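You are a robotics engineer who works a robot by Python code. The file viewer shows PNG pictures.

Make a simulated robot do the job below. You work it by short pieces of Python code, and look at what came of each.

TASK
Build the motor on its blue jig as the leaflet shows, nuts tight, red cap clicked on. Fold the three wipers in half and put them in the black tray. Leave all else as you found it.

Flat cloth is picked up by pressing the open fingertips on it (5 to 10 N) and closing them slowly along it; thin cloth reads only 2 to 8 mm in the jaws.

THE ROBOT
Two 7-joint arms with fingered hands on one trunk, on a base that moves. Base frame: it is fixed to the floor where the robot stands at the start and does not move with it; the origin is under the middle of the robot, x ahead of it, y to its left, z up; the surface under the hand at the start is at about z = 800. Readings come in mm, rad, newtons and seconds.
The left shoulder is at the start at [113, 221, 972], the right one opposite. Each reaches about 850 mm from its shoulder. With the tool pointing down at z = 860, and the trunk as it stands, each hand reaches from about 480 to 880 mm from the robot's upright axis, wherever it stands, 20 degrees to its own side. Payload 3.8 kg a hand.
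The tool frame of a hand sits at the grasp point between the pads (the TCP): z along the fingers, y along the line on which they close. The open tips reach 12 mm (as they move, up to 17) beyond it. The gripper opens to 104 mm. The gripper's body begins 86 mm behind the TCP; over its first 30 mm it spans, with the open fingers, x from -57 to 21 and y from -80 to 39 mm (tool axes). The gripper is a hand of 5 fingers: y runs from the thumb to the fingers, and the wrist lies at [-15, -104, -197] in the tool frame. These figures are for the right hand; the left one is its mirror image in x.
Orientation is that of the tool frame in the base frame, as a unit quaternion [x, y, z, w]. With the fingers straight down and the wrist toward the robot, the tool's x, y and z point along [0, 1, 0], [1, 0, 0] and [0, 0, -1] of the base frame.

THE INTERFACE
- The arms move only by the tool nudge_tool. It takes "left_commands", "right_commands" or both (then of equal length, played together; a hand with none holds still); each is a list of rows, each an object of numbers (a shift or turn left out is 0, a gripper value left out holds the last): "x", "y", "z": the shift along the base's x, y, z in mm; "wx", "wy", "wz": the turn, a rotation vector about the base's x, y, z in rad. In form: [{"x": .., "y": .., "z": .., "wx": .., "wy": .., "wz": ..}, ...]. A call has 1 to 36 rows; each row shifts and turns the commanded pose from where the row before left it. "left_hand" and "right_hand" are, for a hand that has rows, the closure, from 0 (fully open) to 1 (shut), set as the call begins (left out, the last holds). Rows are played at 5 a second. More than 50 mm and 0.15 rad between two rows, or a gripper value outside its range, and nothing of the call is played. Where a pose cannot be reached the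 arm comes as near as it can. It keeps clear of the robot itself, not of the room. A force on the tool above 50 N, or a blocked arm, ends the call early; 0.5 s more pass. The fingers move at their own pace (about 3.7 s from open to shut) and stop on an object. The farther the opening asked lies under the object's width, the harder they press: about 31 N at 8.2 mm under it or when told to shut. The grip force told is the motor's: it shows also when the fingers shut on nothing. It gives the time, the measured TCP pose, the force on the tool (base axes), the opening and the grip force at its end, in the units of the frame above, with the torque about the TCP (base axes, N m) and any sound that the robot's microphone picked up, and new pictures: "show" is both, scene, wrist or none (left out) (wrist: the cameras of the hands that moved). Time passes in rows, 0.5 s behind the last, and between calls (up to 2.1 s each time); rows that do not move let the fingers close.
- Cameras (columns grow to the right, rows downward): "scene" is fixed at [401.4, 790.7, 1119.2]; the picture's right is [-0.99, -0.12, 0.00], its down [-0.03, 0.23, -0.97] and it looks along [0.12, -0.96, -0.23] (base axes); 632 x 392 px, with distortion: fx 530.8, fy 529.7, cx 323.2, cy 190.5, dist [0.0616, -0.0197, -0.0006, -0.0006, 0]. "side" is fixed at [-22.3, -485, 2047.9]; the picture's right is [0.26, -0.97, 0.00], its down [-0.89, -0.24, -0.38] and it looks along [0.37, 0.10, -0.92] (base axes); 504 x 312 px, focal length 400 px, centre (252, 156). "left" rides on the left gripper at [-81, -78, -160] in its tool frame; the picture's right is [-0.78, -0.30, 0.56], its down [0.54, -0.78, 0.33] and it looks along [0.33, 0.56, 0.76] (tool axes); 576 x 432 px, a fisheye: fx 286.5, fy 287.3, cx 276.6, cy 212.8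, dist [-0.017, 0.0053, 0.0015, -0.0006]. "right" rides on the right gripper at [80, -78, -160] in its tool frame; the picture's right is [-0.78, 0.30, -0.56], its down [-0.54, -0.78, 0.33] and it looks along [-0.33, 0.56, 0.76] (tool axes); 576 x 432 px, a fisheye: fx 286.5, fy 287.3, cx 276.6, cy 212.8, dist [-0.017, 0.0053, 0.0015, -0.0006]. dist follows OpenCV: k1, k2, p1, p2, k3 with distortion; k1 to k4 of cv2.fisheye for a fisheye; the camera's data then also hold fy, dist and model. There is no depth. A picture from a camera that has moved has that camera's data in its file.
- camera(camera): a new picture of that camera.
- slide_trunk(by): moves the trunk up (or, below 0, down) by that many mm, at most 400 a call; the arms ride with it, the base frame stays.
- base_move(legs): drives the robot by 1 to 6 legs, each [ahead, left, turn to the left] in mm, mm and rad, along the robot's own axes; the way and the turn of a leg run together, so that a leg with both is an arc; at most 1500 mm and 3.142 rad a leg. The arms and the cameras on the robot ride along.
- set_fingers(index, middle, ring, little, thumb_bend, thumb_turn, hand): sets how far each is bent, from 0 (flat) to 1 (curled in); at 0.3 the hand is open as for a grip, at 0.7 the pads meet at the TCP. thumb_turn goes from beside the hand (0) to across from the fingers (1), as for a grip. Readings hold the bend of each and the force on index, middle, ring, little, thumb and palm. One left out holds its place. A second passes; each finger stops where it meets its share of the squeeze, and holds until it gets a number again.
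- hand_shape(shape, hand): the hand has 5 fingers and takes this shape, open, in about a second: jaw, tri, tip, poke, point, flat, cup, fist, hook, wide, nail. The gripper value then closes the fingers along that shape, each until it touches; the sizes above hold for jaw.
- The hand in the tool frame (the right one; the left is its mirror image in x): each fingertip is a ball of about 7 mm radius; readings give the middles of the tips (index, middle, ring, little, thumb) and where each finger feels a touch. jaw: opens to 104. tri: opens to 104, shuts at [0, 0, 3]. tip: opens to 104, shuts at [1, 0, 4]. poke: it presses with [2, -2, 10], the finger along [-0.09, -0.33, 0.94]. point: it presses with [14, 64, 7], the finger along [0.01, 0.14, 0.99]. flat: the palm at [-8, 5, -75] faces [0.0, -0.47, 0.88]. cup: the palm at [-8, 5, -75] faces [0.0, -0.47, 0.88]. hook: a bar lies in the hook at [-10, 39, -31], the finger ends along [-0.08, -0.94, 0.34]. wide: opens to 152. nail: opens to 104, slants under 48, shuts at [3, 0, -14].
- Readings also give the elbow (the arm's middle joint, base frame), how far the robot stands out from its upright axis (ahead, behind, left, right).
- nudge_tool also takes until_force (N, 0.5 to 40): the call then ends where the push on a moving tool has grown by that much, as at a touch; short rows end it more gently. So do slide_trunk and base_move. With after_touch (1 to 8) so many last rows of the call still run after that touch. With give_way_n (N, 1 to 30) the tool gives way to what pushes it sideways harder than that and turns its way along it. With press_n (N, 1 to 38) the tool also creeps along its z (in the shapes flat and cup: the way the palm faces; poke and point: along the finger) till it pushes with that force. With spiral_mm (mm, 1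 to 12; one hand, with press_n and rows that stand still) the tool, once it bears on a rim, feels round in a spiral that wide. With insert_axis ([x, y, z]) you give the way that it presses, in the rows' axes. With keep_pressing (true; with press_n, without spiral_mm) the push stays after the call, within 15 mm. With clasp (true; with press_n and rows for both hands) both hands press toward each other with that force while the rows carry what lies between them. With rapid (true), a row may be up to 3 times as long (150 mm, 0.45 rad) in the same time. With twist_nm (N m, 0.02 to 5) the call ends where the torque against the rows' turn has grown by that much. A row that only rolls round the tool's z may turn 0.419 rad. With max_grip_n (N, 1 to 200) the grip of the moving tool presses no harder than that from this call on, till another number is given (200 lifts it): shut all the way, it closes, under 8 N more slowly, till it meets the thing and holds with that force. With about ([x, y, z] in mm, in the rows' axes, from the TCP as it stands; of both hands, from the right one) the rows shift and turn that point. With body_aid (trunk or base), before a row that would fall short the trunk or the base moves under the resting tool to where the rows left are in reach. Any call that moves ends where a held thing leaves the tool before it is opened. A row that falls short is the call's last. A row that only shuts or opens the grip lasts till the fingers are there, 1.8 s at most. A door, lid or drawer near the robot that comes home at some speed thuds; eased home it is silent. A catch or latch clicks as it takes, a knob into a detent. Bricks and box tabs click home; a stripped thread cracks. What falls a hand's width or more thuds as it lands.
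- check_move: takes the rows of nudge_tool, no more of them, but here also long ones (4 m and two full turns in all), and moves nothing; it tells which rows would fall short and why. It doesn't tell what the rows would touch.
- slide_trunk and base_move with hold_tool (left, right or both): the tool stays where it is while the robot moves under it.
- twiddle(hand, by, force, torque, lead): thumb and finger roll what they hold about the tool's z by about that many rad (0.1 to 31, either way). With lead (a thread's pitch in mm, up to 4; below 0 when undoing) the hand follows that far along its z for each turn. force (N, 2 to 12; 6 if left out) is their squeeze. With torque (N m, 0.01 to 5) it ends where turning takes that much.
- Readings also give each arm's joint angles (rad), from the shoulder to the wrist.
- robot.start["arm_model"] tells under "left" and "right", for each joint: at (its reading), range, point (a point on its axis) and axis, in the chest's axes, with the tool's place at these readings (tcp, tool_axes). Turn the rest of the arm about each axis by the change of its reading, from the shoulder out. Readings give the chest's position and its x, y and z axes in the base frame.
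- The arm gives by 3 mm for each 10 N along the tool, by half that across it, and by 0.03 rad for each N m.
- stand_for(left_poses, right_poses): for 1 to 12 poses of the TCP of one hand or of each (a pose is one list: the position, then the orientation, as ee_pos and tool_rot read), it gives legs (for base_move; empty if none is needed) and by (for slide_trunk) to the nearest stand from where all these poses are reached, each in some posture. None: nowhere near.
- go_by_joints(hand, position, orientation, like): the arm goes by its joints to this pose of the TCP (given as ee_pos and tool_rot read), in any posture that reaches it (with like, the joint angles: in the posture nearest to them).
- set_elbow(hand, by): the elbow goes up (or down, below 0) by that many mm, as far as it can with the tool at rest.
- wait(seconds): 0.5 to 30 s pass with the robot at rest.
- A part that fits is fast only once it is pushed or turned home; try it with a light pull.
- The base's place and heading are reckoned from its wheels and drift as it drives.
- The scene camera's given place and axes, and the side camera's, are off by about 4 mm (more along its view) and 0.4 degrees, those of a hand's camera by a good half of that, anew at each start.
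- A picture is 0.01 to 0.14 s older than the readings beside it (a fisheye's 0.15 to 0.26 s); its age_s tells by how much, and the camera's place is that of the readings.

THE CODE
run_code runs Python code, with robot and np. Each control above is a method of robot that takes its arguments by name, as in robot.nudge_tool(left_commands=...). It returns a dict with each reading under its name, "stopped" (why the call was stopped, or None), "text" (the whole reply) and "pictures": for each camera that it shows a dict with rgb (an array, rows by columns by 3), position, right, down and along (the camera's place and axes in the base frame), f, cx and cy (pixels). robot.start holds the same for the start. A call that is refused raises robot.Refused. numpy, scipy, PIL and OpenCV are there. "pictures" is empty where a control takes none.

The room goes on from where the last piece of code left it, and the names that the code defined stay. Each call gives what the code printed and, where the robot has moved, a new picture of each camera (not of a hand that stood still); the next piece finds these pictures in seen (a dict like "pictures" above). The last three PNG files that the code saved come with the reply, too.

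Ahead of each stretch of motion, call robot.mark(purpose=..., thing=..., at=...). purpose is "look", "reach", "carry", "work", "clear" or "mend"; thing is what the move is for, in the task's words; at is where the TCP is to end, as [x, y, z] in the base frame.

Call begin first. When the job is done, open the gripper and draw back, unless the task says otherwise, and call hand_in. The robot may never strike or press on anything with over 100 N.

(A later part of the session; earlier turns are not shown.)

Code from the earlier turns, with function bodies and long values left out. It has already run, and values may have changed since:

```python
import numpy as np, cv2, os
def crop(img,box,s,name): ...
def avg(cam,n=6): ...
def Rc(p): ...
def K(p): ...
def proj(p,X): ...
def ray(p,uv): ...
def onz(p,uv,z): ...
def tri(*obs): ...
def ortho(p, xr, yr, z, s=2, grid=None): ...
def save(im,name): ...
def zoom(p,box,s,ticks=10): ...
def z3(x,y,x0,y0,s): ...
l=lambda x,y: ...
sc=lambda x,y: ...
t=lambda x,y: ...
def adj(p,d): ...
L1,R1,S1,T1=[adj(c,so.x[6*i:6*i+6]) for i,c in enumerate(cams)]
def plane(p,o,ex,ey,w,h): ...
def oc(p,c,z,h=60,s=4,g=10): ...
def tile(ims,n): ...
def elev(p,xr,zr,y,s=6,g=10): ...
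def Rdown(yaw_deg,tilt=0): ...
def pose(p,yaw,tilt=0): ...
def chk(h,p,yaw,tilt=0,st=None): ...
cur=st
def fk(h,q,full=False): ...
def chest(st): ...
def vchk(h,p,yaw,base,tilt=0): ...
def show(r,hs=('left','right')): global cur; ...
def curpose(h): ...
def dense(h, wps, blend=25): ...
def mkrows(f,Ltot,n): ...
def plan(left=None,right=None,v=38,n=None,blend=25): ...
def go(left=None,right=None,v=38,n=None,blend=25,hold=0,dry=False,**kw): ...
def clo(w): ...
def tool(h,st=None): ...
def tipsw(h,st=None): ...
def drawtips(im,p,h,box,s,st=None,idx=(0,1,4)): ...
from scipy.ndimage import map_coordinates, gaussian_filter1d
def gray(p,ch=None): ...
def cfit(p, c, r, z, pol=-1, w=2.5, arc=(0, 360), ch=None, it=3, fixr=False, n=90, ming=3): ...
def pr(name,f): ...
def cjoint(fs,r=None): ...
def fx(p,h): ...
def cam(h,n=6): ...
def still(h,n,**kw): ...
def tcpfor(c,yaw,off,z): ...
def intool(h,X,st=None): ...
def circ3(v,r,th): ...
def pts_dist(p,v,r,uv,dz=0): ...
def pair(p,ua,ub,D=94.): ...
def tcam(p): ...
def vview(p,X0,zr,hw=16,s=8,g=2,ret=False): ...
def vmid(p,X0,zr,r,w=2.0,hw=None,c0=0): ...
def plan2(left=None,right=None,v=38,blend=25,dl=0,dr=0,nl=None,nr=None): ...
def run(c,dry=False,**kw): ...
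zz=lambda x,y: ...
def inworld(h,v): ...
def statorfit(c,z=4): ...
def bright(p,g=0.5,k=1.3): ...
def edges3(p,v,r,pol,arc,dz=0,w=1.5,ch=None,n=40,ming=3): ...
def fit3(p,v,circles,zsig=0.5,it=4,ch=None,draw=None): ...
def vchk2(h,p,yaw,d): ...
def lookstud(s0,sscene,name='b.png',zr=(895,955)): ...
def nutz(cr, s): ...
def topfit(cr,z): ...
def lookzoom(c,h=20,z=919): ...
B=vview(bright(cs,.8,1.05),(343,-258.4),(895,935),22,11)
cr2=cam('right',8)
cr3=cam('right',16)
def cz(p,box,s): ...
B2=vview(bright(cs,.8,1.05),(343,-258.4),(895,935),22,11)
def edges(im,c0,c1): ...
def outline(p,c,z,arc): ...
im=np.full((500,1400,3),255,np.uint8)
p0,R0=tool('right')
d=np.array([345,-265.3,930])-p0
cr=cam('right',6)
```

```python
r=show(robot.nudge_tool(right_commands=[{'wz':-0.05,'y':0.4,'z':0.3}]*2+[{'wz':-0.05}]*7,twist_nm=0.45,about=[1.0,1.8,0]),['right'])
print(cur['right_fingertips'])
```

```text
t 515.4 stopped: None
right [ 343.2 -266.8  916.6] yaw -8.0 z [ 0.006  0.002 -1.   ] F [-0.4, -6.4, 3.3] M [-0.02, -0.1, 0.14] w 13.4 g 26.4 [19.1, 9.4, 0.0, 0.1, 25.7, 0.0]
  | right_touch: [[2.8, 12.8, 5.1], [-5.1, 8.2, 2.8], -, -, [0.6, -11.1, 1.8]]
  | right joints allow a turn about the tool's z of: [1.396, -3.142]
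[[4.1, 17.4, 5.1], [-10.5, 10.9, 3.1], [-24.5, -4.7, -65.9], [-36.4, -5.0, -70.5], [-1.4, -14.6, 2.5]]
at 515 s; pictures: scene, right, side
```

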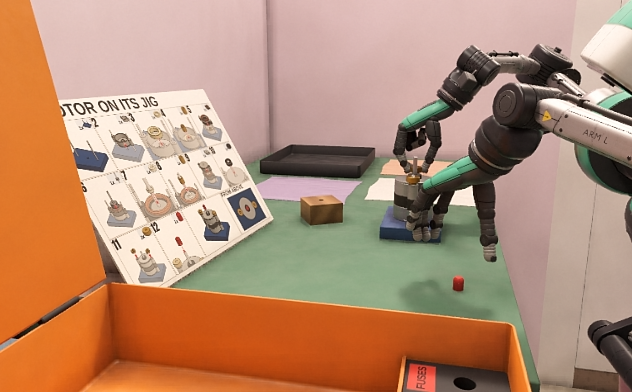

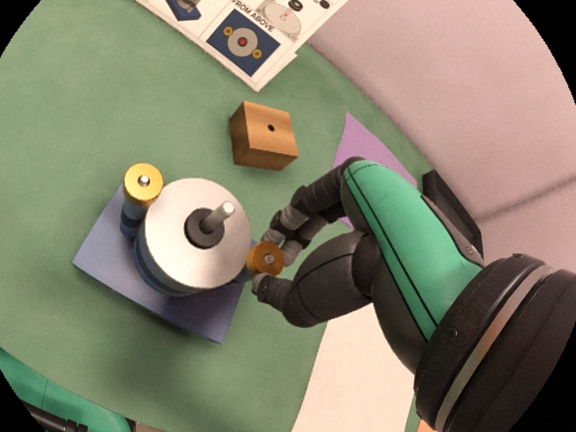

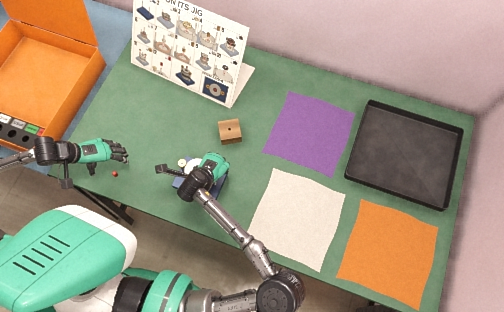

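```python
for k in range(2):
    r=show(robot.nudge_tool(right_commands=[{'wz':-0.05,'y':0.25}]*5,twist_nm=0.2,about=[1.0,1.8,0]),['right'])
    print(cur['right_fingertips'])
    if r['stopped'] or min(r['right_finger forces'][0],r['right_finger forces'][4])<8: break
cr=cam('right',10); cs=dict(S1,rgb=avg('scene',12)['rgb'])
B3=vview(bright(cs,.8,1.05),(343,-258.4),(895,935),22,11); save(np.hstack([B2,B3]),'a.png')
```

```text
t 516.9 stopped: None
right [ 341.2 -268.   916.5] yaw -22.7 z [ 0.001 -0.002 -1.   ] F [-4.9, -6.7, 4.3] M [0.04, -0.06, -0.09] w 10.1 g 22.9 [17.7, 8.5, 0.0, 0.1, 21.7, 0.1]
  | right_touch: [[15.9, 10.7, 6.5], [-6.2, 5.8, 2.2], -, -, [-1.4, -9.3, 2.6]]
  | right joints allow a turn about the tool's z of: [1.047, -3.316]
[[18.2, 13.0, 3.5], [-9.5, 8.1, 2.2], [-24.5, -4.7, -65.9], [-36.4, -5.0, -70.5], [-3.5, -13.7, 2.0]]
t 518.4 stopped: None
right [ 338.7 -268.   915.2] yaw -37.3 z [-0.002 -0.01  -1.   ] F [-8.4, -15.1, 0.4] M [-0.06, -0.16, -0.18] w 10.6 g 21.7 [17.1, 10.1, 0.0, 0.0, 18.8, 0.1]
  | right_touch: [[9.6, 14.7, 5.7], [-5.2, 0.6, -2.2], -, -, [-3.3, -5.6, 0.3]]
  | right joints allow a turn about the tool's z of: [0.873, -3.665]
[[11.2, 18.1, 5.2], [-9.2, 2.6, -1.7], [-24.5, -4.7, -65.9], [-36.4, -5.0, -70.5], [-5.4, -8.9, 0.1]]
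at 518 s; pictures: scene, right, side, a.png
```

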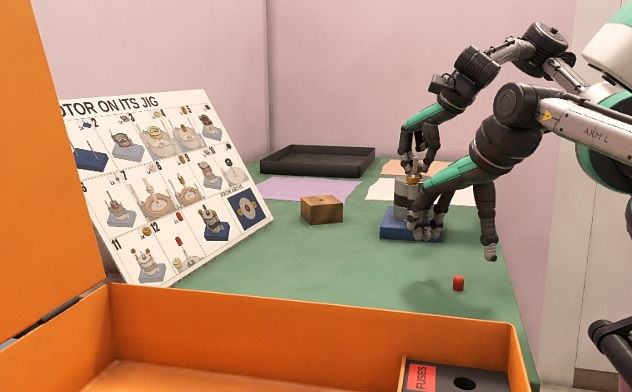

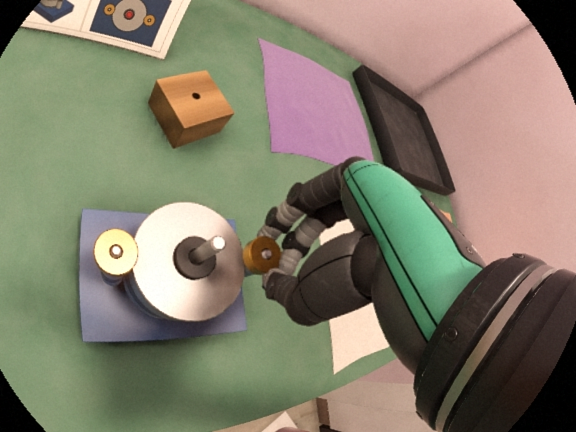

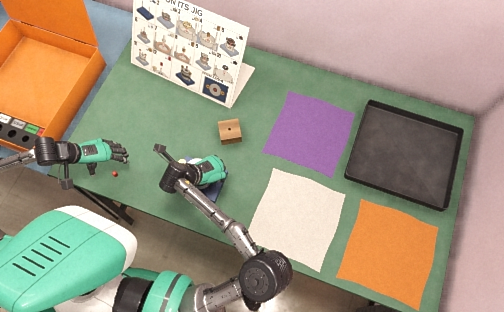

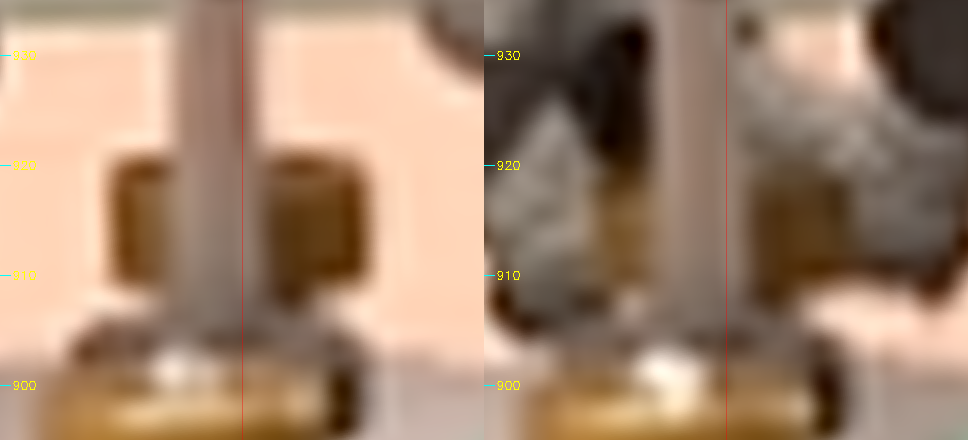

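```python
robot.mark(purpose='clear',thing='second nut',at=[345,-266,940])
rows=[{'x':0},{'x':0},{'z':2},{'z':5},{'z':7,'wz':0.05}]+[{'wz':0.14,'z':2}]*5
r=show(robot.nudge_tool(right_commands=rows,right_hand=clo(42),max_grip_n=20),['right'])
cr=cam('right',12); cs=dict(S1,rgb=avg('scene',16)['rgb'])
B3=vview(bright(cs,.8,1.05),(343,-258.4),(895,935),22,11)
for im in (B,B2,B3): print(edges(im,125,155),edges(im,325,355))
save(np.vstack([np.hstack([B2,B3]),np.hstack([vview(bright(cr,.8,1.05),(354.8,-170.3),(895,935),22,11),vview(bright(cr,.8,1.05),(344,-265),(895,935),22,11)])]),'a.png')
```

```text
t 522.8 stopped: None
right [ 342.  -261.9  939.9] yaw 6.0 z [ 0.  0. -1.] F [-0.6, 0.0, 0.3] M [-0.01, -0.07, -0.03] w 43.0 g 0.1 [0.1, 0.0, 0.0, 0.1, 0.0, 0.1]
  | right joints allow a turn about the tool's z of: [1.571, -2.793]
[920.9  908.93] [920.9  908.85]
[920.87 908.89] [920.92 909.06]
[920.88 908.9 ] [920.84 909.07]
at 523 s; pictures: scene, right, side, a.png
```

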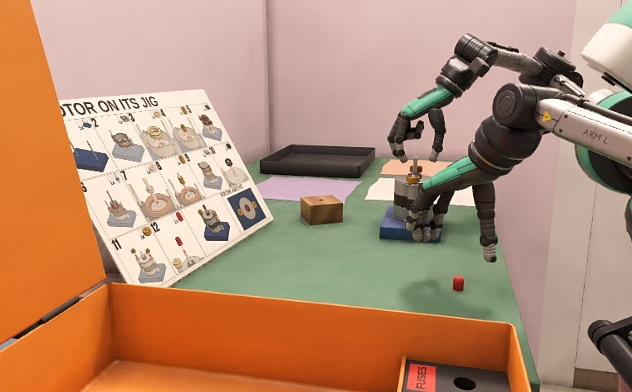

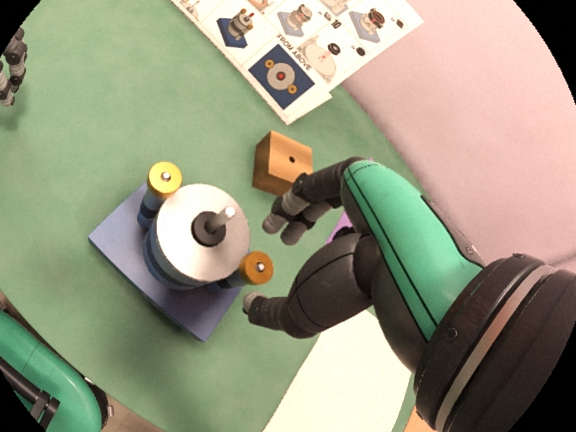

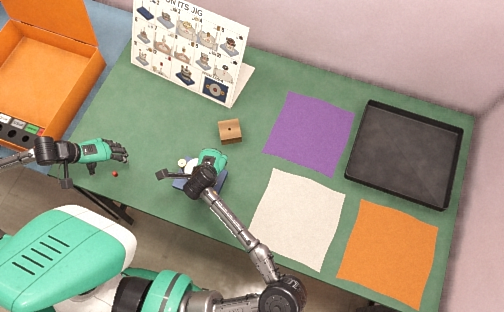

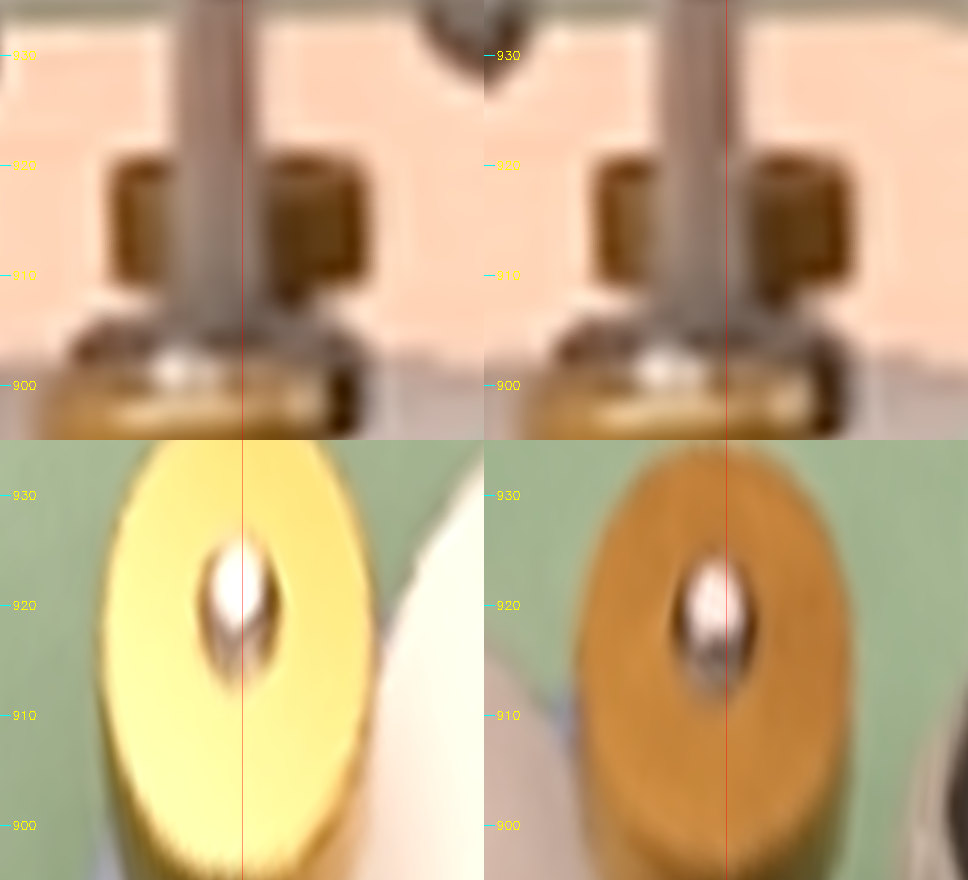

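```python
cl0=cam('left',8)
robot.mark(purpose='reach',thing='red cap',at=[293,65.5,818])
show(robot.hand_shape(shape='tip',hand='left'),['left'])
pC=tcpfor((293,65.5),-50,(-0.7,0),845)
c=plan2(left=[(pC,-50)],right=[((342,-275,985),6),((335,-340,990),3),((320,-440,975),0)],v=30,blend=25,nl=12,nr=12)
run(c,left_hand=clo(30),max_grip_n=7)
cl=cam('left',8)
print(cur['left_fingertips'])
save(np.hstack([oc(cl0,(293,65.5),822,20,10,5),oc(cl,(293,65.5),822,20,10,5),vview(cl,(293,65.5),(795,835),20,10),vview(dict(S1,rgb=avg('scene',8)['rgb']),(296,63),(795,835),20,10)]),'a.png')
```

```text
t 523.7 stopped: None
left [293.1  64.8 871.8] yaw -49.9 z [ 0.001  0.003 -1.   ] F [-0.5, 0.3, 0.2] M [-0.04, -0.07, 0.02] w 97.1 g 0.0 [0.0, 0.1, 0.0, 0.0, 0.0, 0.0]
t 527.3 stopped: None
left [294.1  65.3 845.3] yaw -49.9 z [ 0.001  0.003 -1.   ] F [-0.4, 0.3, 0.6] M [-0.01, -0.05, 0.03] w 30.5 g 0.0 [0.0, 0.1, 0.1, 0.0, 0.0, 0.1]
right [ 320.2 -439.2  973.9] yaw 0.2 z [-0.006  0.003 -1.   ] F [-0.6, 0.3, 0.0] M [-0.04, -0.09, -0.04] w 43.0 g 0.1 [0.1, 0.0, 0.0, 0.0, 0.0, 0.1]
  | left joints allow a turn about the tool's z of: [3.316, -3.142]
  | right joints allow a turn about the tool's z of: [2.269, -2.094]
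[[-0.8, 21.8, 3.3], [9.1, -4.1, -47.0], [24.9, -6.5, -55.3], [35.6, -8.5, -61.0], [-0.5, -22.7, 3.1]]
at 527 s; pictures: scene, right, left, side, a.png
```

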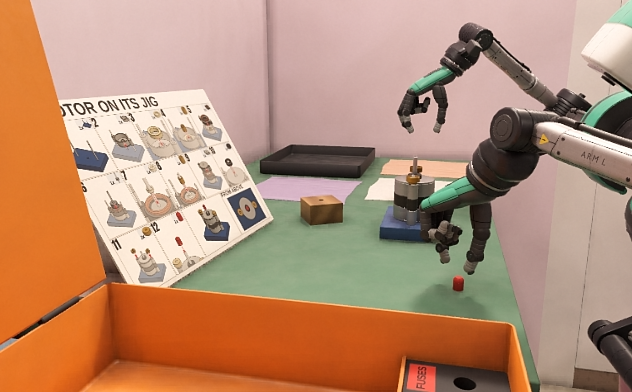

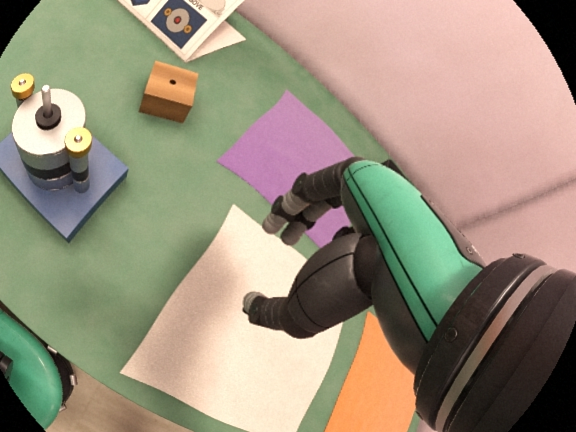

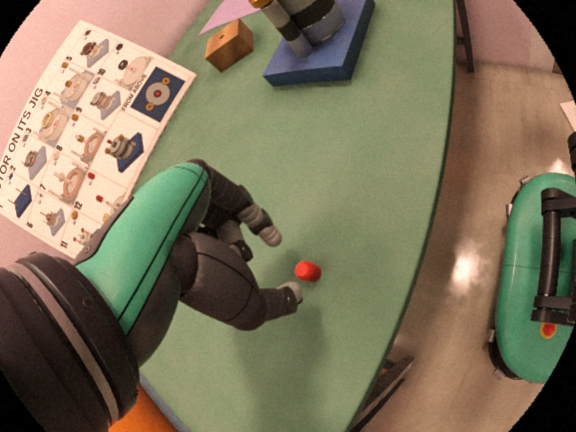

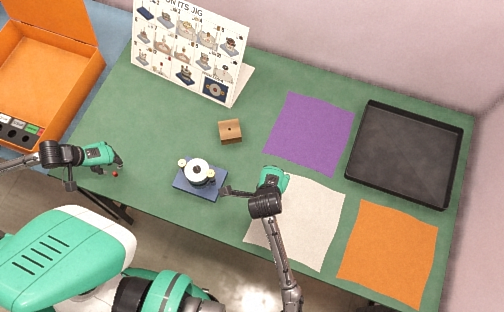

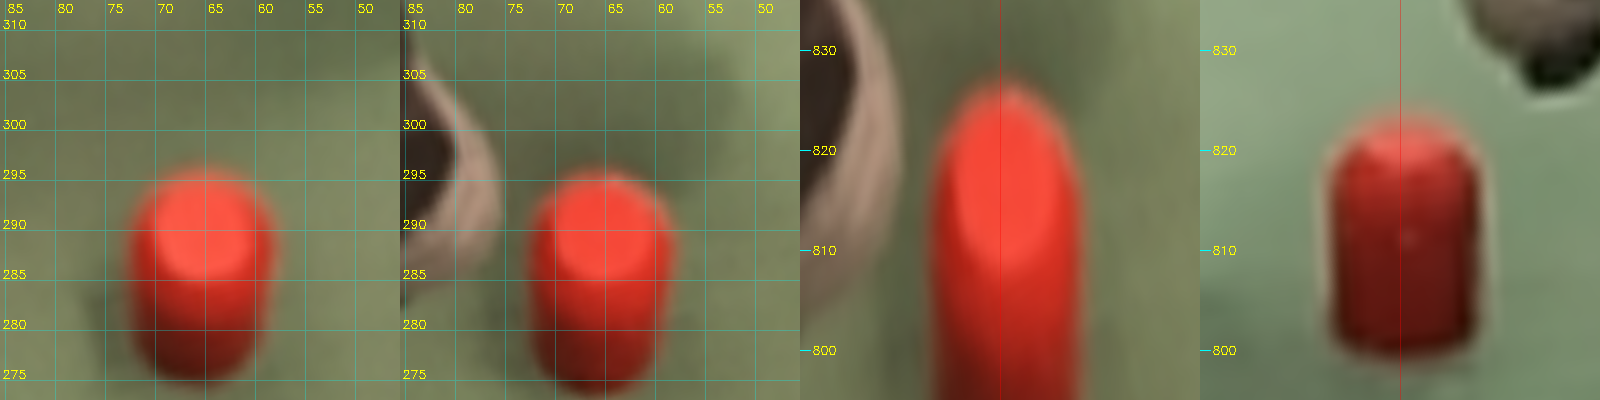

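```python
pC=tcpfor((291,65.3),-50,(-0.65,-0.4),815.5)
p0=tool('left')[0]; d=pC-p0
show(robot.nudge_tool(left_commands=[{'x':d[0],'y':d[1],'z':-12},{'z':-9},{'z':-5},{'z':d[2]+26}],until_force=2.5),['left'])
cl=cam('left',8); cs=dict(S1,rgb=avg('scene',8)['rgb'])
print(tipsw('left').round(1))
save(np.hstack([oc(cl,(291,65.3),821,30,8,5),vview(bright(cs,.8,1.05),(296,63),(795,843),36,10)]),'a.png')
```

```text
t 529.5 stopped: None
left [291.1  65.9 815.3] yaw -49.9 z [ 0.001  0.003 -1.   ] F [-0.5, 0.3, 0.3] M [-0.03, -0.05, 0.02] w 30.5 g 0.0 [0.0, 0.1, 0.0, 0.0, 0.0, 0.1]
  | left joints allow a turn about the tool's z of: [3.316, -2.967]
[[304.5  48.7 812. ]
 [295.4  74.8 862.3]
 [305.9  86.8 870.7]
 [312.8  95.2 876.4]
 [276.1  82.9 812.2]]
at 530 s; pictures: scene, left, side, a.png
```

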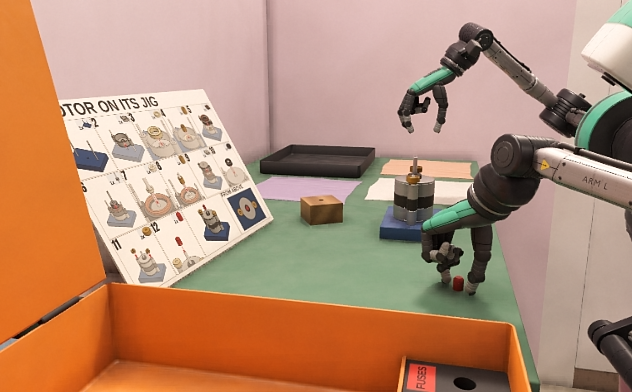

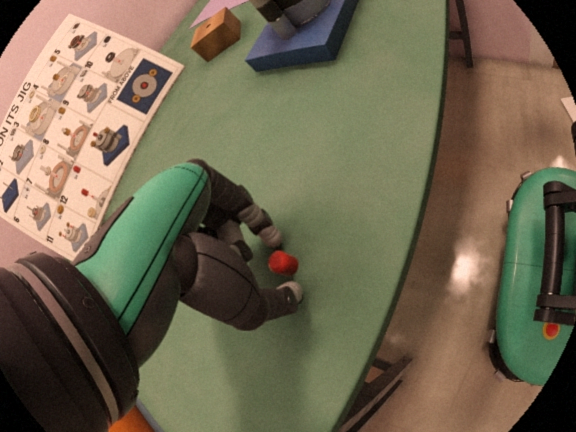

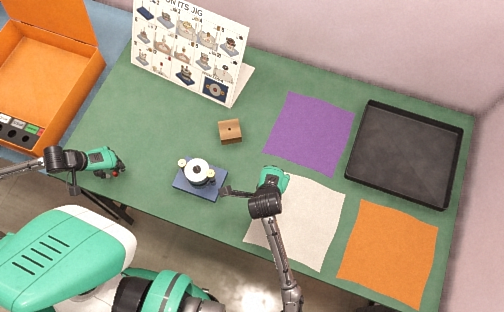

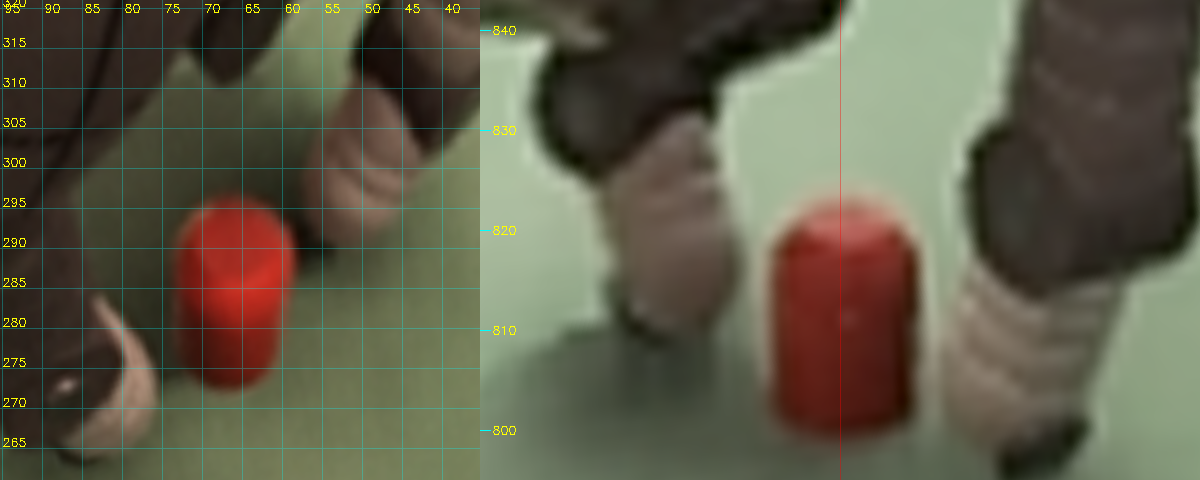

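```python
still('left',7,left_hand=clo(2),max_grip_n=8)
print(cur['left_fingertips'])
cl=cam('left',8); cs=dict(S1,rgb=avg('scene',8)['rgb'])
save(np.hstack([oc(cl,(291,65.3),821,30,8,5),vview(bright(cs,.8,1.05),(296,63),(795,843),36,10)]),'a.png')
for yw in (-50,-60,-70,-40):
    print(yw, chk('left',(345.5,-209.5,962),yw), chk('left',(345.5,-209.5,935),yw))
```

```text
t 532.3 stopped: None
left [291.2  65.9 815.3] yaw -49.9 z [ 0.001  0.003 -1.   ] F [-0.3, 0.1, 0.2] M [-0.02, -0.03, 0.01] w 9.5 g 7.6 [5.9, 0.0, 0.0, 0.0, 6.1, 0.0]
  | left_mean force: [-0.48, 0.19, 0.19]
  | left_touch: [[-3.4, 4.9, 3.2], -, -, -, [-3.6, -8.8, 2.9]]
  | right_mean force: [-0.45, 0.34, -0.22]
  | left joints allow a turn about the tool's z of: [3.316, -2.967]
[[-2.8, 9.9, 4.3], [8.1, -1.1, -57.9], [25.4, -4.4, -66.1], [37.0, -5.0, -71.3], [-0.1, -14.0, 2.1]]
-50 every row is in reach
left fingertips at the last pose, as now bent (base frame): [[351.0, -218.0, 958.0], [351.0, -203.0, 1020.0], [362.0, -189.0, 1028.0], [371.0, -182.0, 1033.0], [337.0, -199.0, 960.0]] every row is in reach
left fingertips at the last pose, as now bent (base frame): [[351.0, -218.0, 931.0], [351.0, -203.0, 993.0], [362.0, -189.0, 1001.0], [371.0, -182.0, 1006.0], [337.0, -199.0, 933.0]]
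-60 every row is in reach
left fingertips at the last pose, as now bent (base frame): [[349.0, -219.0, 958.0], [352.0, -204.0, 1020.0], [365.0, -192.0, 1028.0], [375.0, -187.0, 1033.0], [339.0, -197.0, 960.0]] every row is in reach
left fingertips at the last pose, as now bent (base frame): [[349.0, -219.0, 931.0], [352.0, -204.0, 993.0], [365.0, -192.0, 1001.0], [375.0, -187.0, 1006.0], [339.0, -197.0, 933.0]]
-70 every row is in reach
left fingertips at the last pose, as now bent (base frame): [[347.0, -219.0, 958.0], [353.0, -205.0, 1020.0], [368.0, -196.0, 1028.0], [379.0, -192.0, 1033.0], [341.0, -196.0, 960.0]] every row is in reach
left fingertips at the last pose, as now bent (base frame): [[347.0, -219.0, 931.0], [353.0, -205.0, 993.0], [368.0, -196.0, 1001.0], [379.0, -192.0, 1006.0], [341.0, -196.0, 933.0]]
-40 every row is in reach
left fingertips at the last pose, as now bent (base frame): [[352.0, -217.0, 958.0], [349.0, -202.0, 1020.0], [358.0, -187.0, 1028.0], [366.0, -178.0, 1033.0], [335.0, -200.0, 960.0]] every row is in reach
left fingertips at the last pose, as now bent (base frame): [[352.0, -217.0, 931.0], [349.0, -202.0, 993.0], [358.0, -187.0, 1001.0], [366.0, -178.0, 1006.0], [335.0, -200.0, 933.0]]
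at 532 s; pictures: scene, left, side, a.png
```

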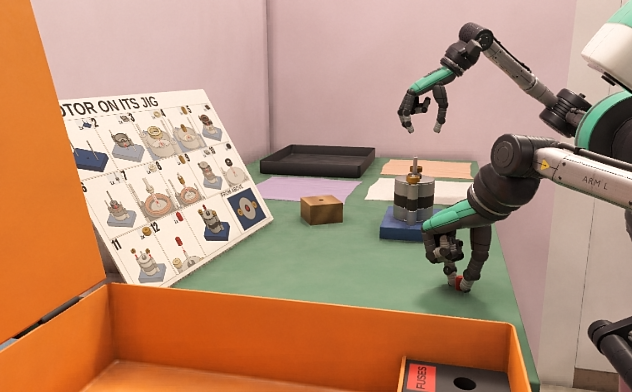

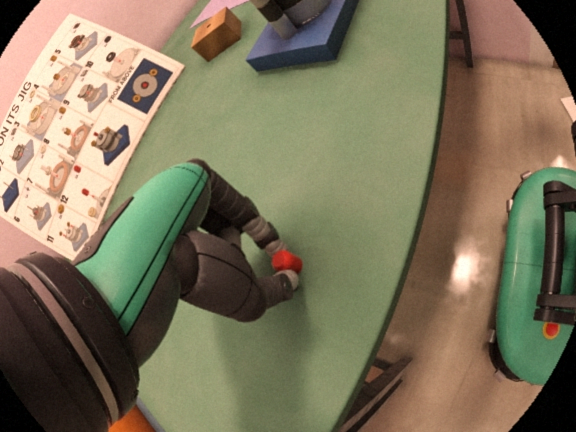

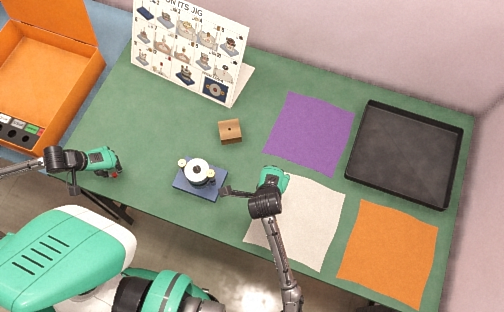

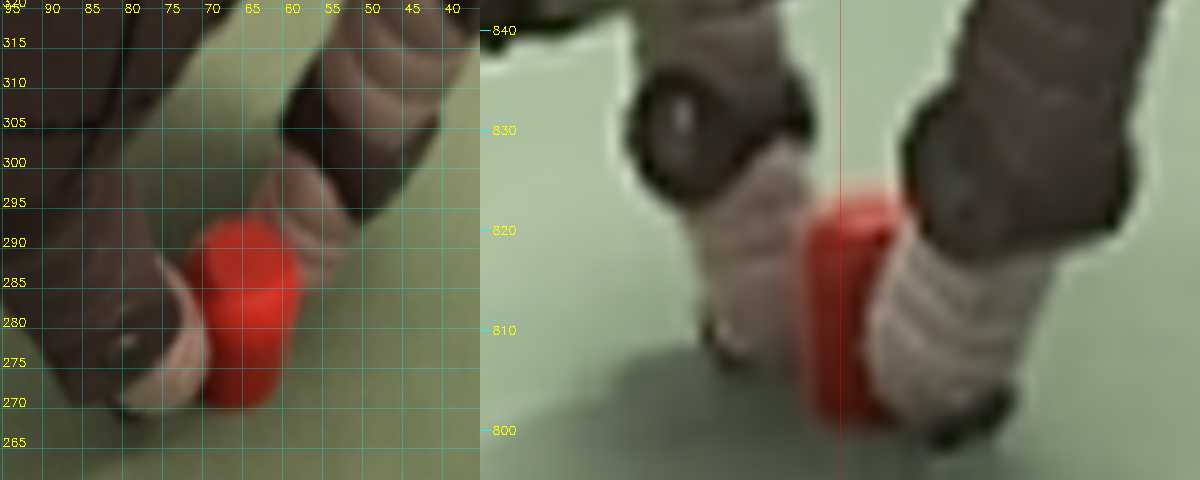

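```python
show(robot.wait(seconds=1.0),['left'])
print(cur['left_fingertips'])
cl2=cam('left',8); cs2=dict(S1,rgb=avg('scene',8)['rgb'])
save(np.hstack([oc(bright(cl,.7,1.1),(291,65.3),821,24,10,5),oc(bright(cl2,.7,1.1),(291,65.3),821,24,10,5),vview(bright(cs2,.8,1.05),(296,63),(795,843),30,10)]),'a.png')
```

```text
t 533.3 stopped: None
left [291.2  65.9 815.3] yaw -49.9 z [ 0.001  0.003 -1.   ] F [-0.4, 0.2, 0.1] M [-0.03, -0.05, 0.02] w 9.5 g 7.0 [6.0, 0.0, 0.0, 0.1, 6.0, 0.1]
  | left_mean force: [-0.5, 0.17, 0.14]
  | left_touch: [[-2.4, 5.0, 2.3], -, -, -, [-2.8, -9.3, 1.6]]
  | right_mean force: [-0.44, 0.34, -0.21]
[[-2.8, 9.9, 4.3], [8.1, -1.1, -57.9], [25.4, -4.3, -65.4], [37.0, -5.0, -71.3], [-0.1, -14.0, 2.1]]
at 533 s; pictures: scene, side, a.png
```

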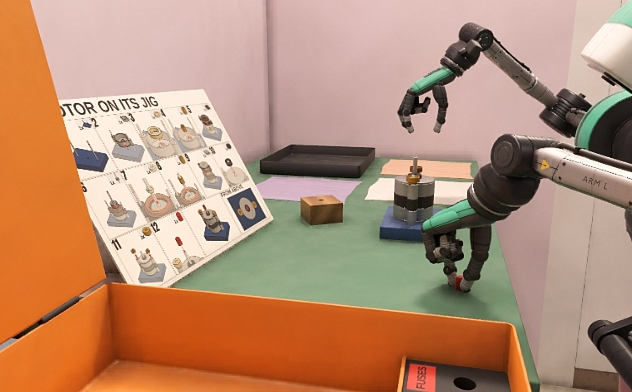

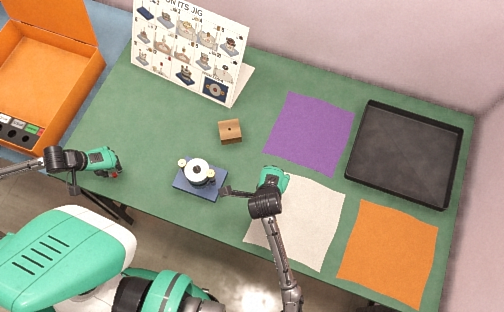

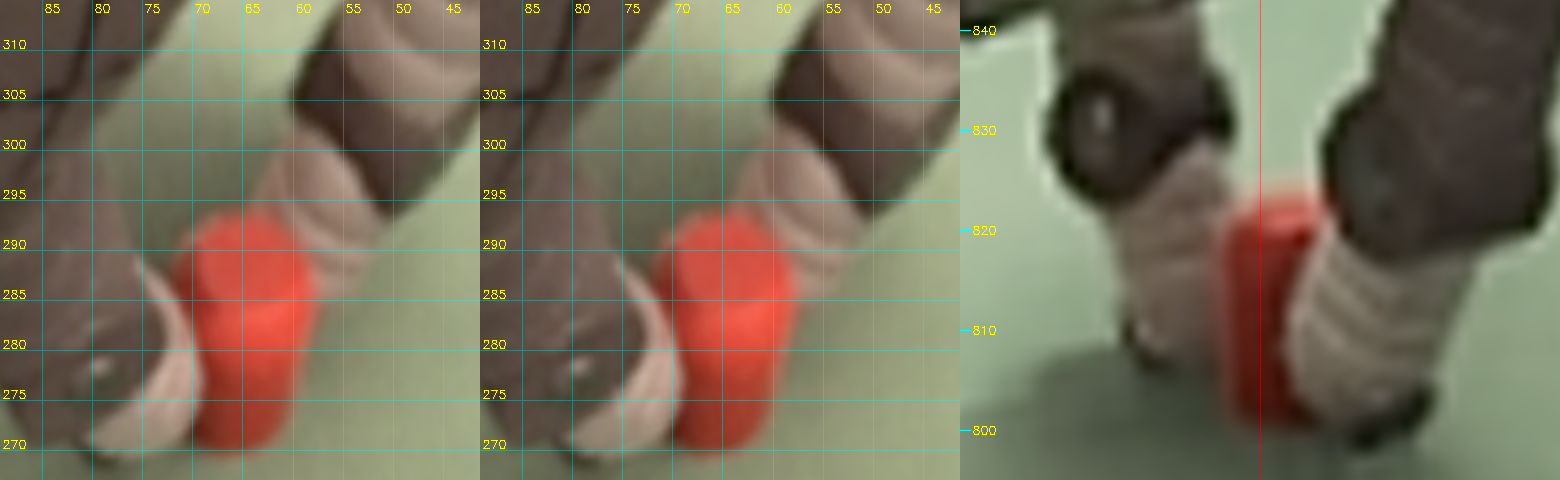

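```python
offC=(-3.3,-1.35)
pS=tcpfor((345.5,-209.5),-50,offC,966)
robot.mark(purpose='carry',thing='red cap',at=[float(pS[0]),float(pS[1]),945])
p0=tool('left')[0]
go(left=[((p0[0],p0[1],850),-50),((315,-30,950),-50),((342,-170,980),-50),(pS+[0,0,12],-50),(pS,-50)],v=38,blend=30)
cl=cam('left',10); cs=dict(S1,rgb=avg('scene',12)['rgb'])
print(cur['left_fingertips'])
save(np.hstack([vview(bright(cl,.7,1.1),(345.5,-209.5),(905,985),24,9),vview(bright(cs,.8,1.05),(348.4,-211.5),(905,985),30,9),oc(bright(cl,.7,1.1),(345.5,-209.5),944.5,40,9,5)]),'a.png')
```

```text
t 536.6 stopped: None
left [ 349.3 -208.8  965.3] yaw -50.5 z [-0.002 -0.005 -1.   ] F [-0.5, 0.0, 0.4] M [0.02, -0.06, 0.05] w 9.4 g 8.3 [6.7, 0.0, 0.0, 0.0, 6.8, 0.0]
  | left_touch: [[-3.1, 5.2, 2.9], -, -, -, [-3.0, -8.7, 2.5]]
  | left joints allow a turn about the tool's z of: [1.571, -1.571]
[[-0.9, 9.9, 3.4], [8.1, -1.1, -57.9], [25.4, -4.3, -65.4], [37.0, -5.0, -71.3], [-0.5, -13.8, 3.5]]
at 537 s; pictures: scene, left, side, a.png
```

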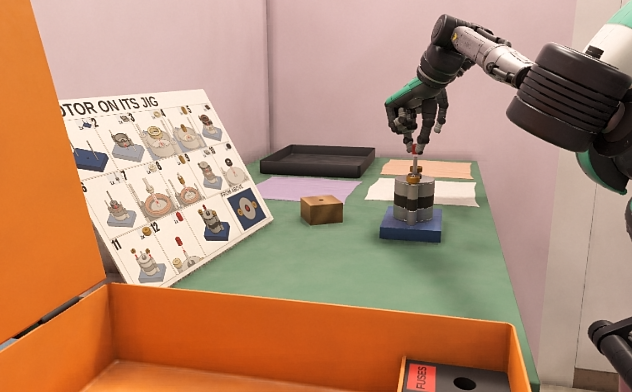

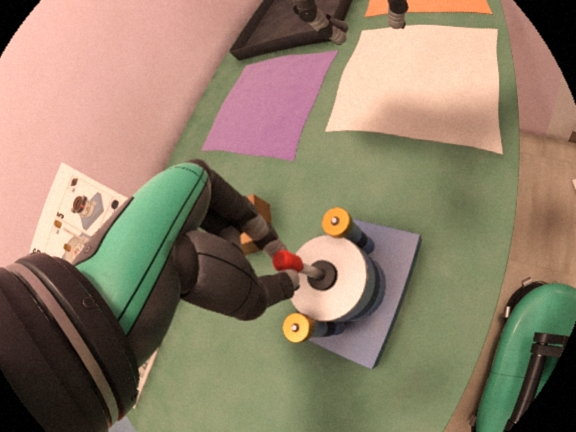

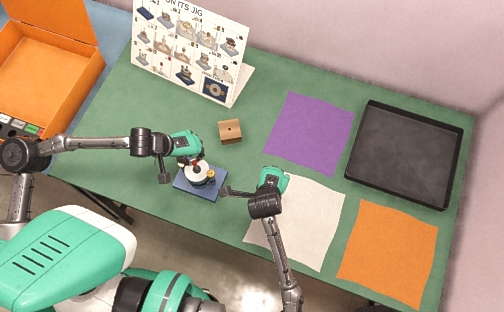

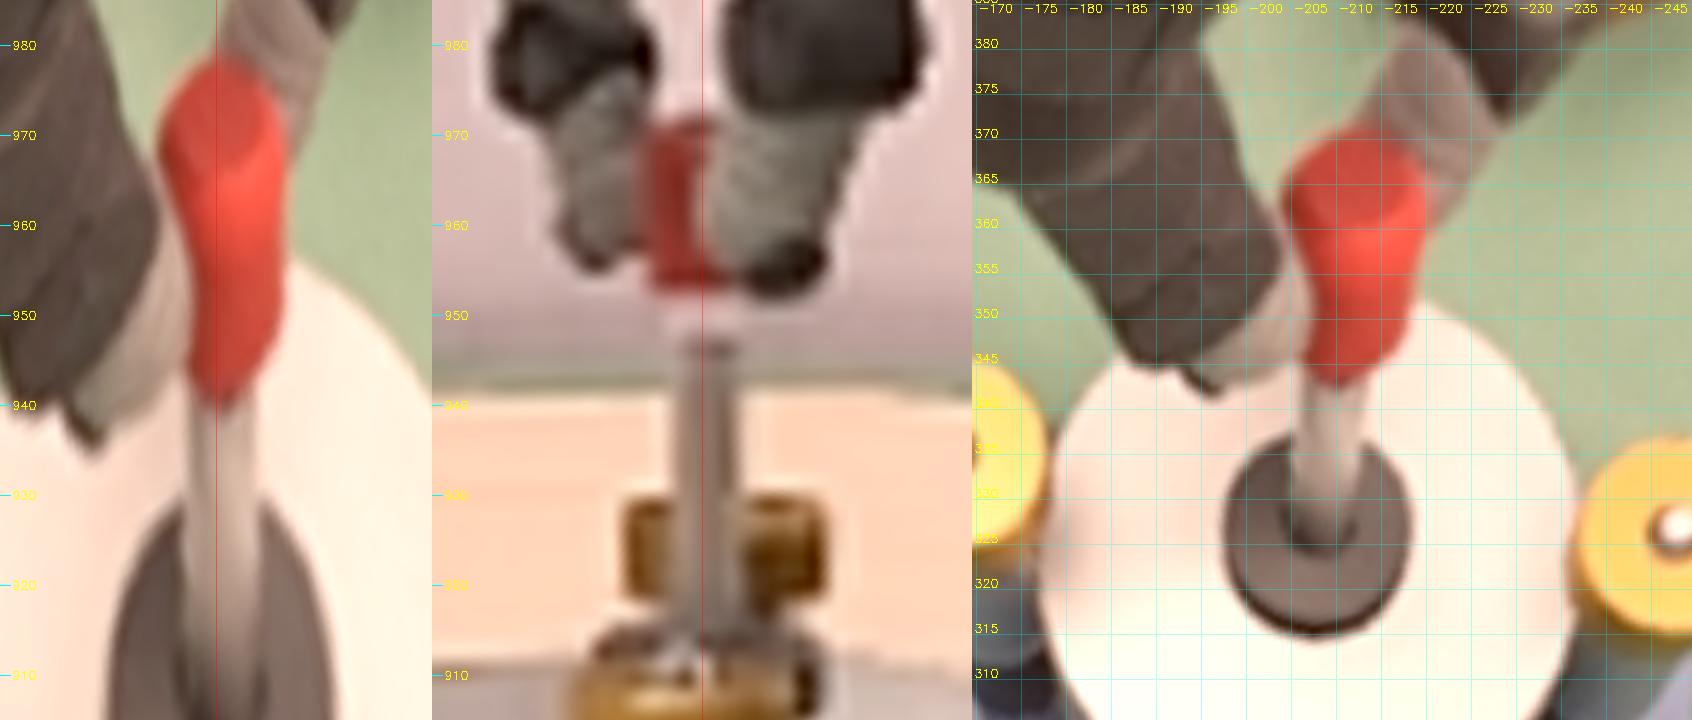

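```python
robot.mark(purpose='work',thing='red cap',at=[349.5,-208.8,946])
show(robot.nudge_tool(left_commands=[{'x':0.3,'z':-2}]+[{'z':-2}]*11,until_force=5),['left'])
cl=cam('left',10); cs=dict(S1,rgb=avg('scene',12)['rgb'])
print(cur['left_fingertips'])
save(np.hstack([vview(bright(cl,.7,1.1),(345.5,-209.5),(905,985),24,9),vview(bright(cs,.8,1.05),(348.4,-211.5),(905,985),30,9)]),'a.png')
```

```text
t 539.5 stopped: stopped in row 12 (left hand): the force on the tool changed by as much as was asked; the commanded pose now lies on the row's line, as far along as the tool got
left [ 349.5 -208.5  947.6] yaw -50.5 z [-0.001 -0.004 -1.   ] F [-0.3, 0.1, 1.0] M [-0.04, -0.04, 0.02] w 9.2 g 8.2 [6.4, 0.1, 0.0, 0.1, 6.4, 0.0]
  | left_touch: [[-4.1, 4.5, 2.8], -, -, -, [-2.4, -8.4, 3.7]]
  | left joints allow a turn about the tool's z of: [1.745, -1.745]
  | stopped in row 12 (left hand): the force on the tool changed by as much as was asked; the commanded pose now lies on the row's line, as far along as the tool got
[[-0.9, 8.8, 4.2], [8.1, -1.1, -57.9], [25.4, -4.3, -65.4], [37.0, -5.0, -71.3], [0.1, -13.4, 2.5]]
at 540 s; pictures: scene, left, side, a.png
```

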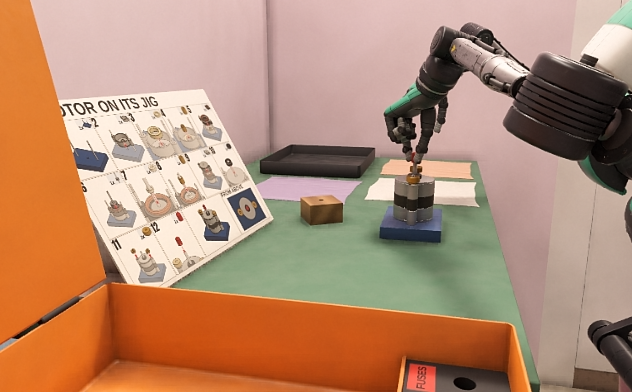

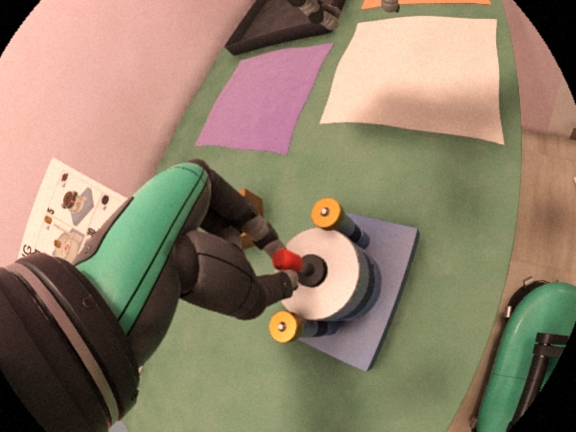

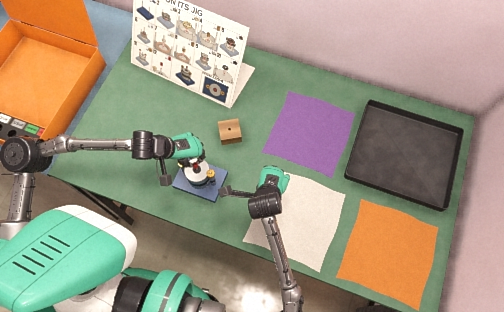

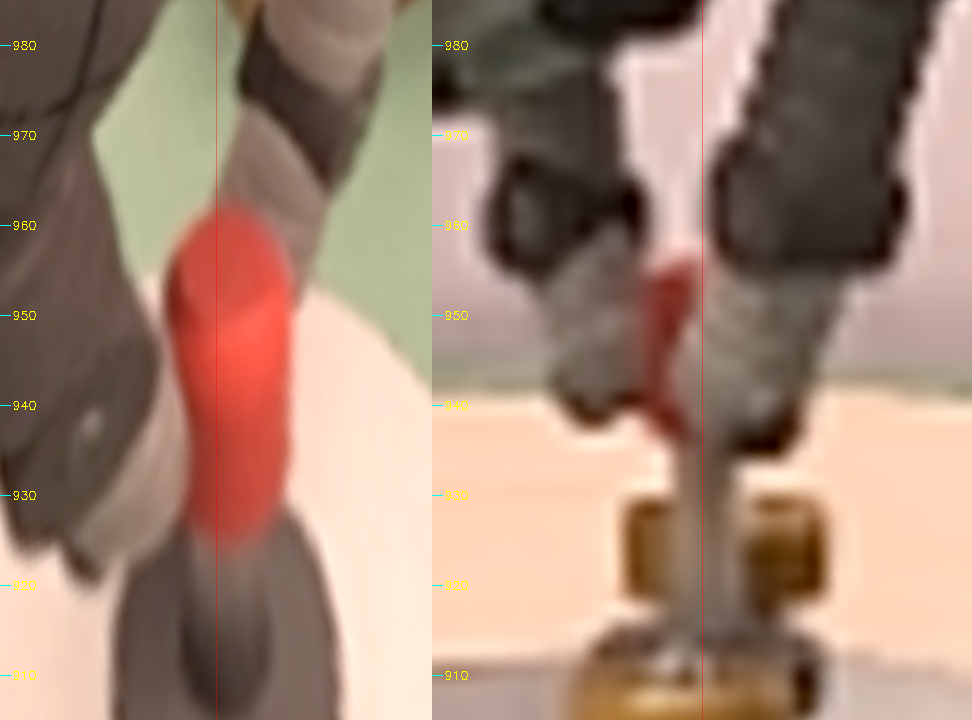

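```python
r=show(robot.nudge_tool(left_commands=[{'x':0}]*2+[{'z':-1.5}]*6,until_force=16,left_hand=1.0,max_grip_n=12),['left'])
cl=cam('left',10); cs=dict(S1,rgb=avg('scene',12)['rgb'])
print(cur['left_fingertips'])
save(np.hstack([vview(bright(cl,.7,1.1),(345.5,-209.5),(905,985),24,9),vview(bright(cs,.8,1.05),(348.4,-211.5),(905,985),30,9)]),'a.png')
```

```text
t 541.6 stopped: None
left [ 352.7 -206.   939.9] yaw -50.2 z [ 0.002 -0.006 -1.   ] F [4.8, 3.0, 3.3] M [-0.04, -0.06, 0.03] w 6.2 g 12.0 [0.0, 0.0, 0.1, 0.0, 0.0, 0.1]
  | left joints allow a turn about the tool's z of: [1.745, -1.745]
[[-1.9, 2.8, 3.0], [8.1, -1.1, -57.9], [24.2, -4.2, -65.3], [36.8, -4.9, -70.4], [1.1, -5.8, -0.2]]
at 542 s; pictures: scene, left, side, a.png
```

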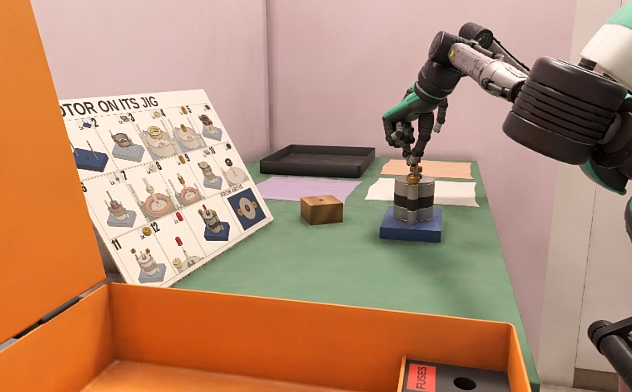

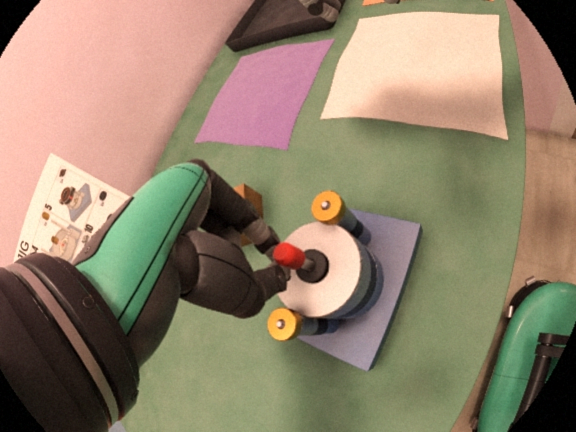

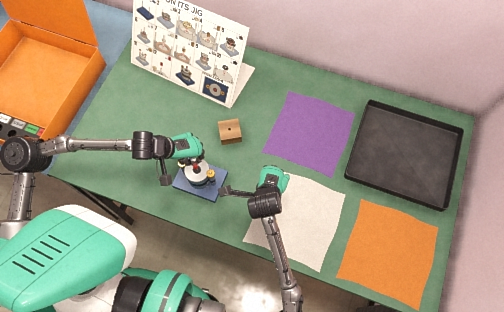

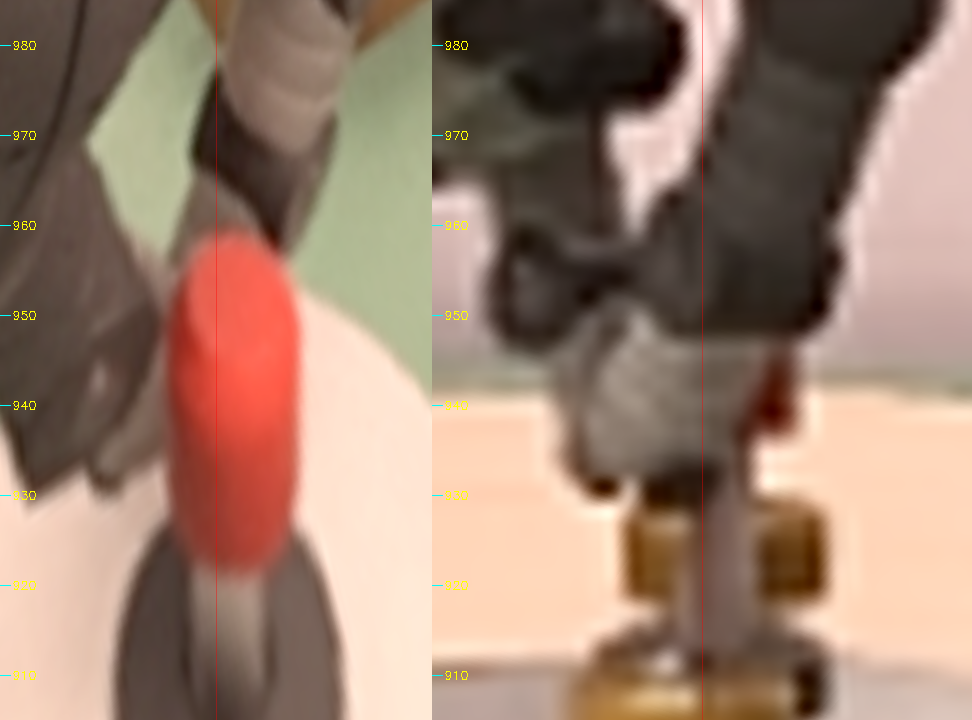

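```python
robot.mark(purpose='mend',thing='red cap',at=[349,-210,975])
rows=[{'x':4.5,'y':3},{'x':2,'y':1.5,'z':8},{'z':16},{'x':-3,'y':-2,'z':12},{'x':-3,'y':-2.5,'z':4}]
r=show(robot.nudge_tool(left_commands=rows),['left'])
if r['stopped']:
    p0=tool('left')[0]; go(left=[((p0[0]+2,p0[1]+1,975),-50),((351,-208,980),-50)],v=15,blend=8,n=5)
show(robot.hand_shape(shape='poke',hand='left'),['left'])
cl=cam('left',10); cs=dict(S1,rgb=avg('scene',12)['rgb'])
print(cur['left_fingertips'],tipsw('left').round(1))
save(np.hstack([vview(bright(cl,.7,1.1),(345.5,-209.5),(915,995),24,9),vview(bright(cs,.8,1.05),(348.4,-211.5),(915,995),30,9)]),'a.png')
```

```text
t 542.9 stopped: stopped in row 5 (left hand): the held thing left the tool; the commanded pose is now the measured one
left [ 352.3 -205.6  974.7] yaw -50.5 z [-0.001 -0.004 -1.   ] F [-0.8, 0.2, 0.4] M [-0.01, -0.09, 0.04] w 0.0 g 11.9 [0.0, 0.0, 0.0, 0.0, 0.0, 0.0]
  | left joints allow a turn about the tool's z of: [1.571, -1.571]
  | stopped in row 5 (left hand): the held thing left the tool; the commanded pose is now the measured one
t 544.4 stopped: None
left [ 351.4 -208.   980. ] yaw -50.0 z [-0.001 -0.004 -1.   ] F [-0.4, 0.1, 0.3] M [0.0, -0.06, 0.02] w 0.0 g 3.2 [0.0, 0.1, 0.0, 0.0, 0.0, 0.1]
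  | left joints allow a turn about the tool's z of: [1.571, -1.571]
t 546.0 stopped: None
left [ 351.3 -207.8  980.2] yaw -50.0 z [-0.001 -0.004 -1.   ] F [-0.5, 0.0, 0.2] M [0.01, -0.06, 0.02] w 0.0 g 0.1 [0.0, 0.1, 0.1, 0.0, 0.0, 0.0]
[[-2.6, 1.2, 3.3], [9.0, -2.9, -45.2], [24.2, -7.0, -50.1], [38.6, -9.3, -56.7], [-12.8, 0.4, -37.4]] [[ 350.1 -210.4  976.9]
 [ 356.4 -199.6 1025.4]
 [ 365.4 -186.7 1030.2]
 [ 374.9 -175.6 1036.7]
 [ 341.8 -216.2 1017.6]]
at 546 s; pictures: scene, left, side, a.png
```

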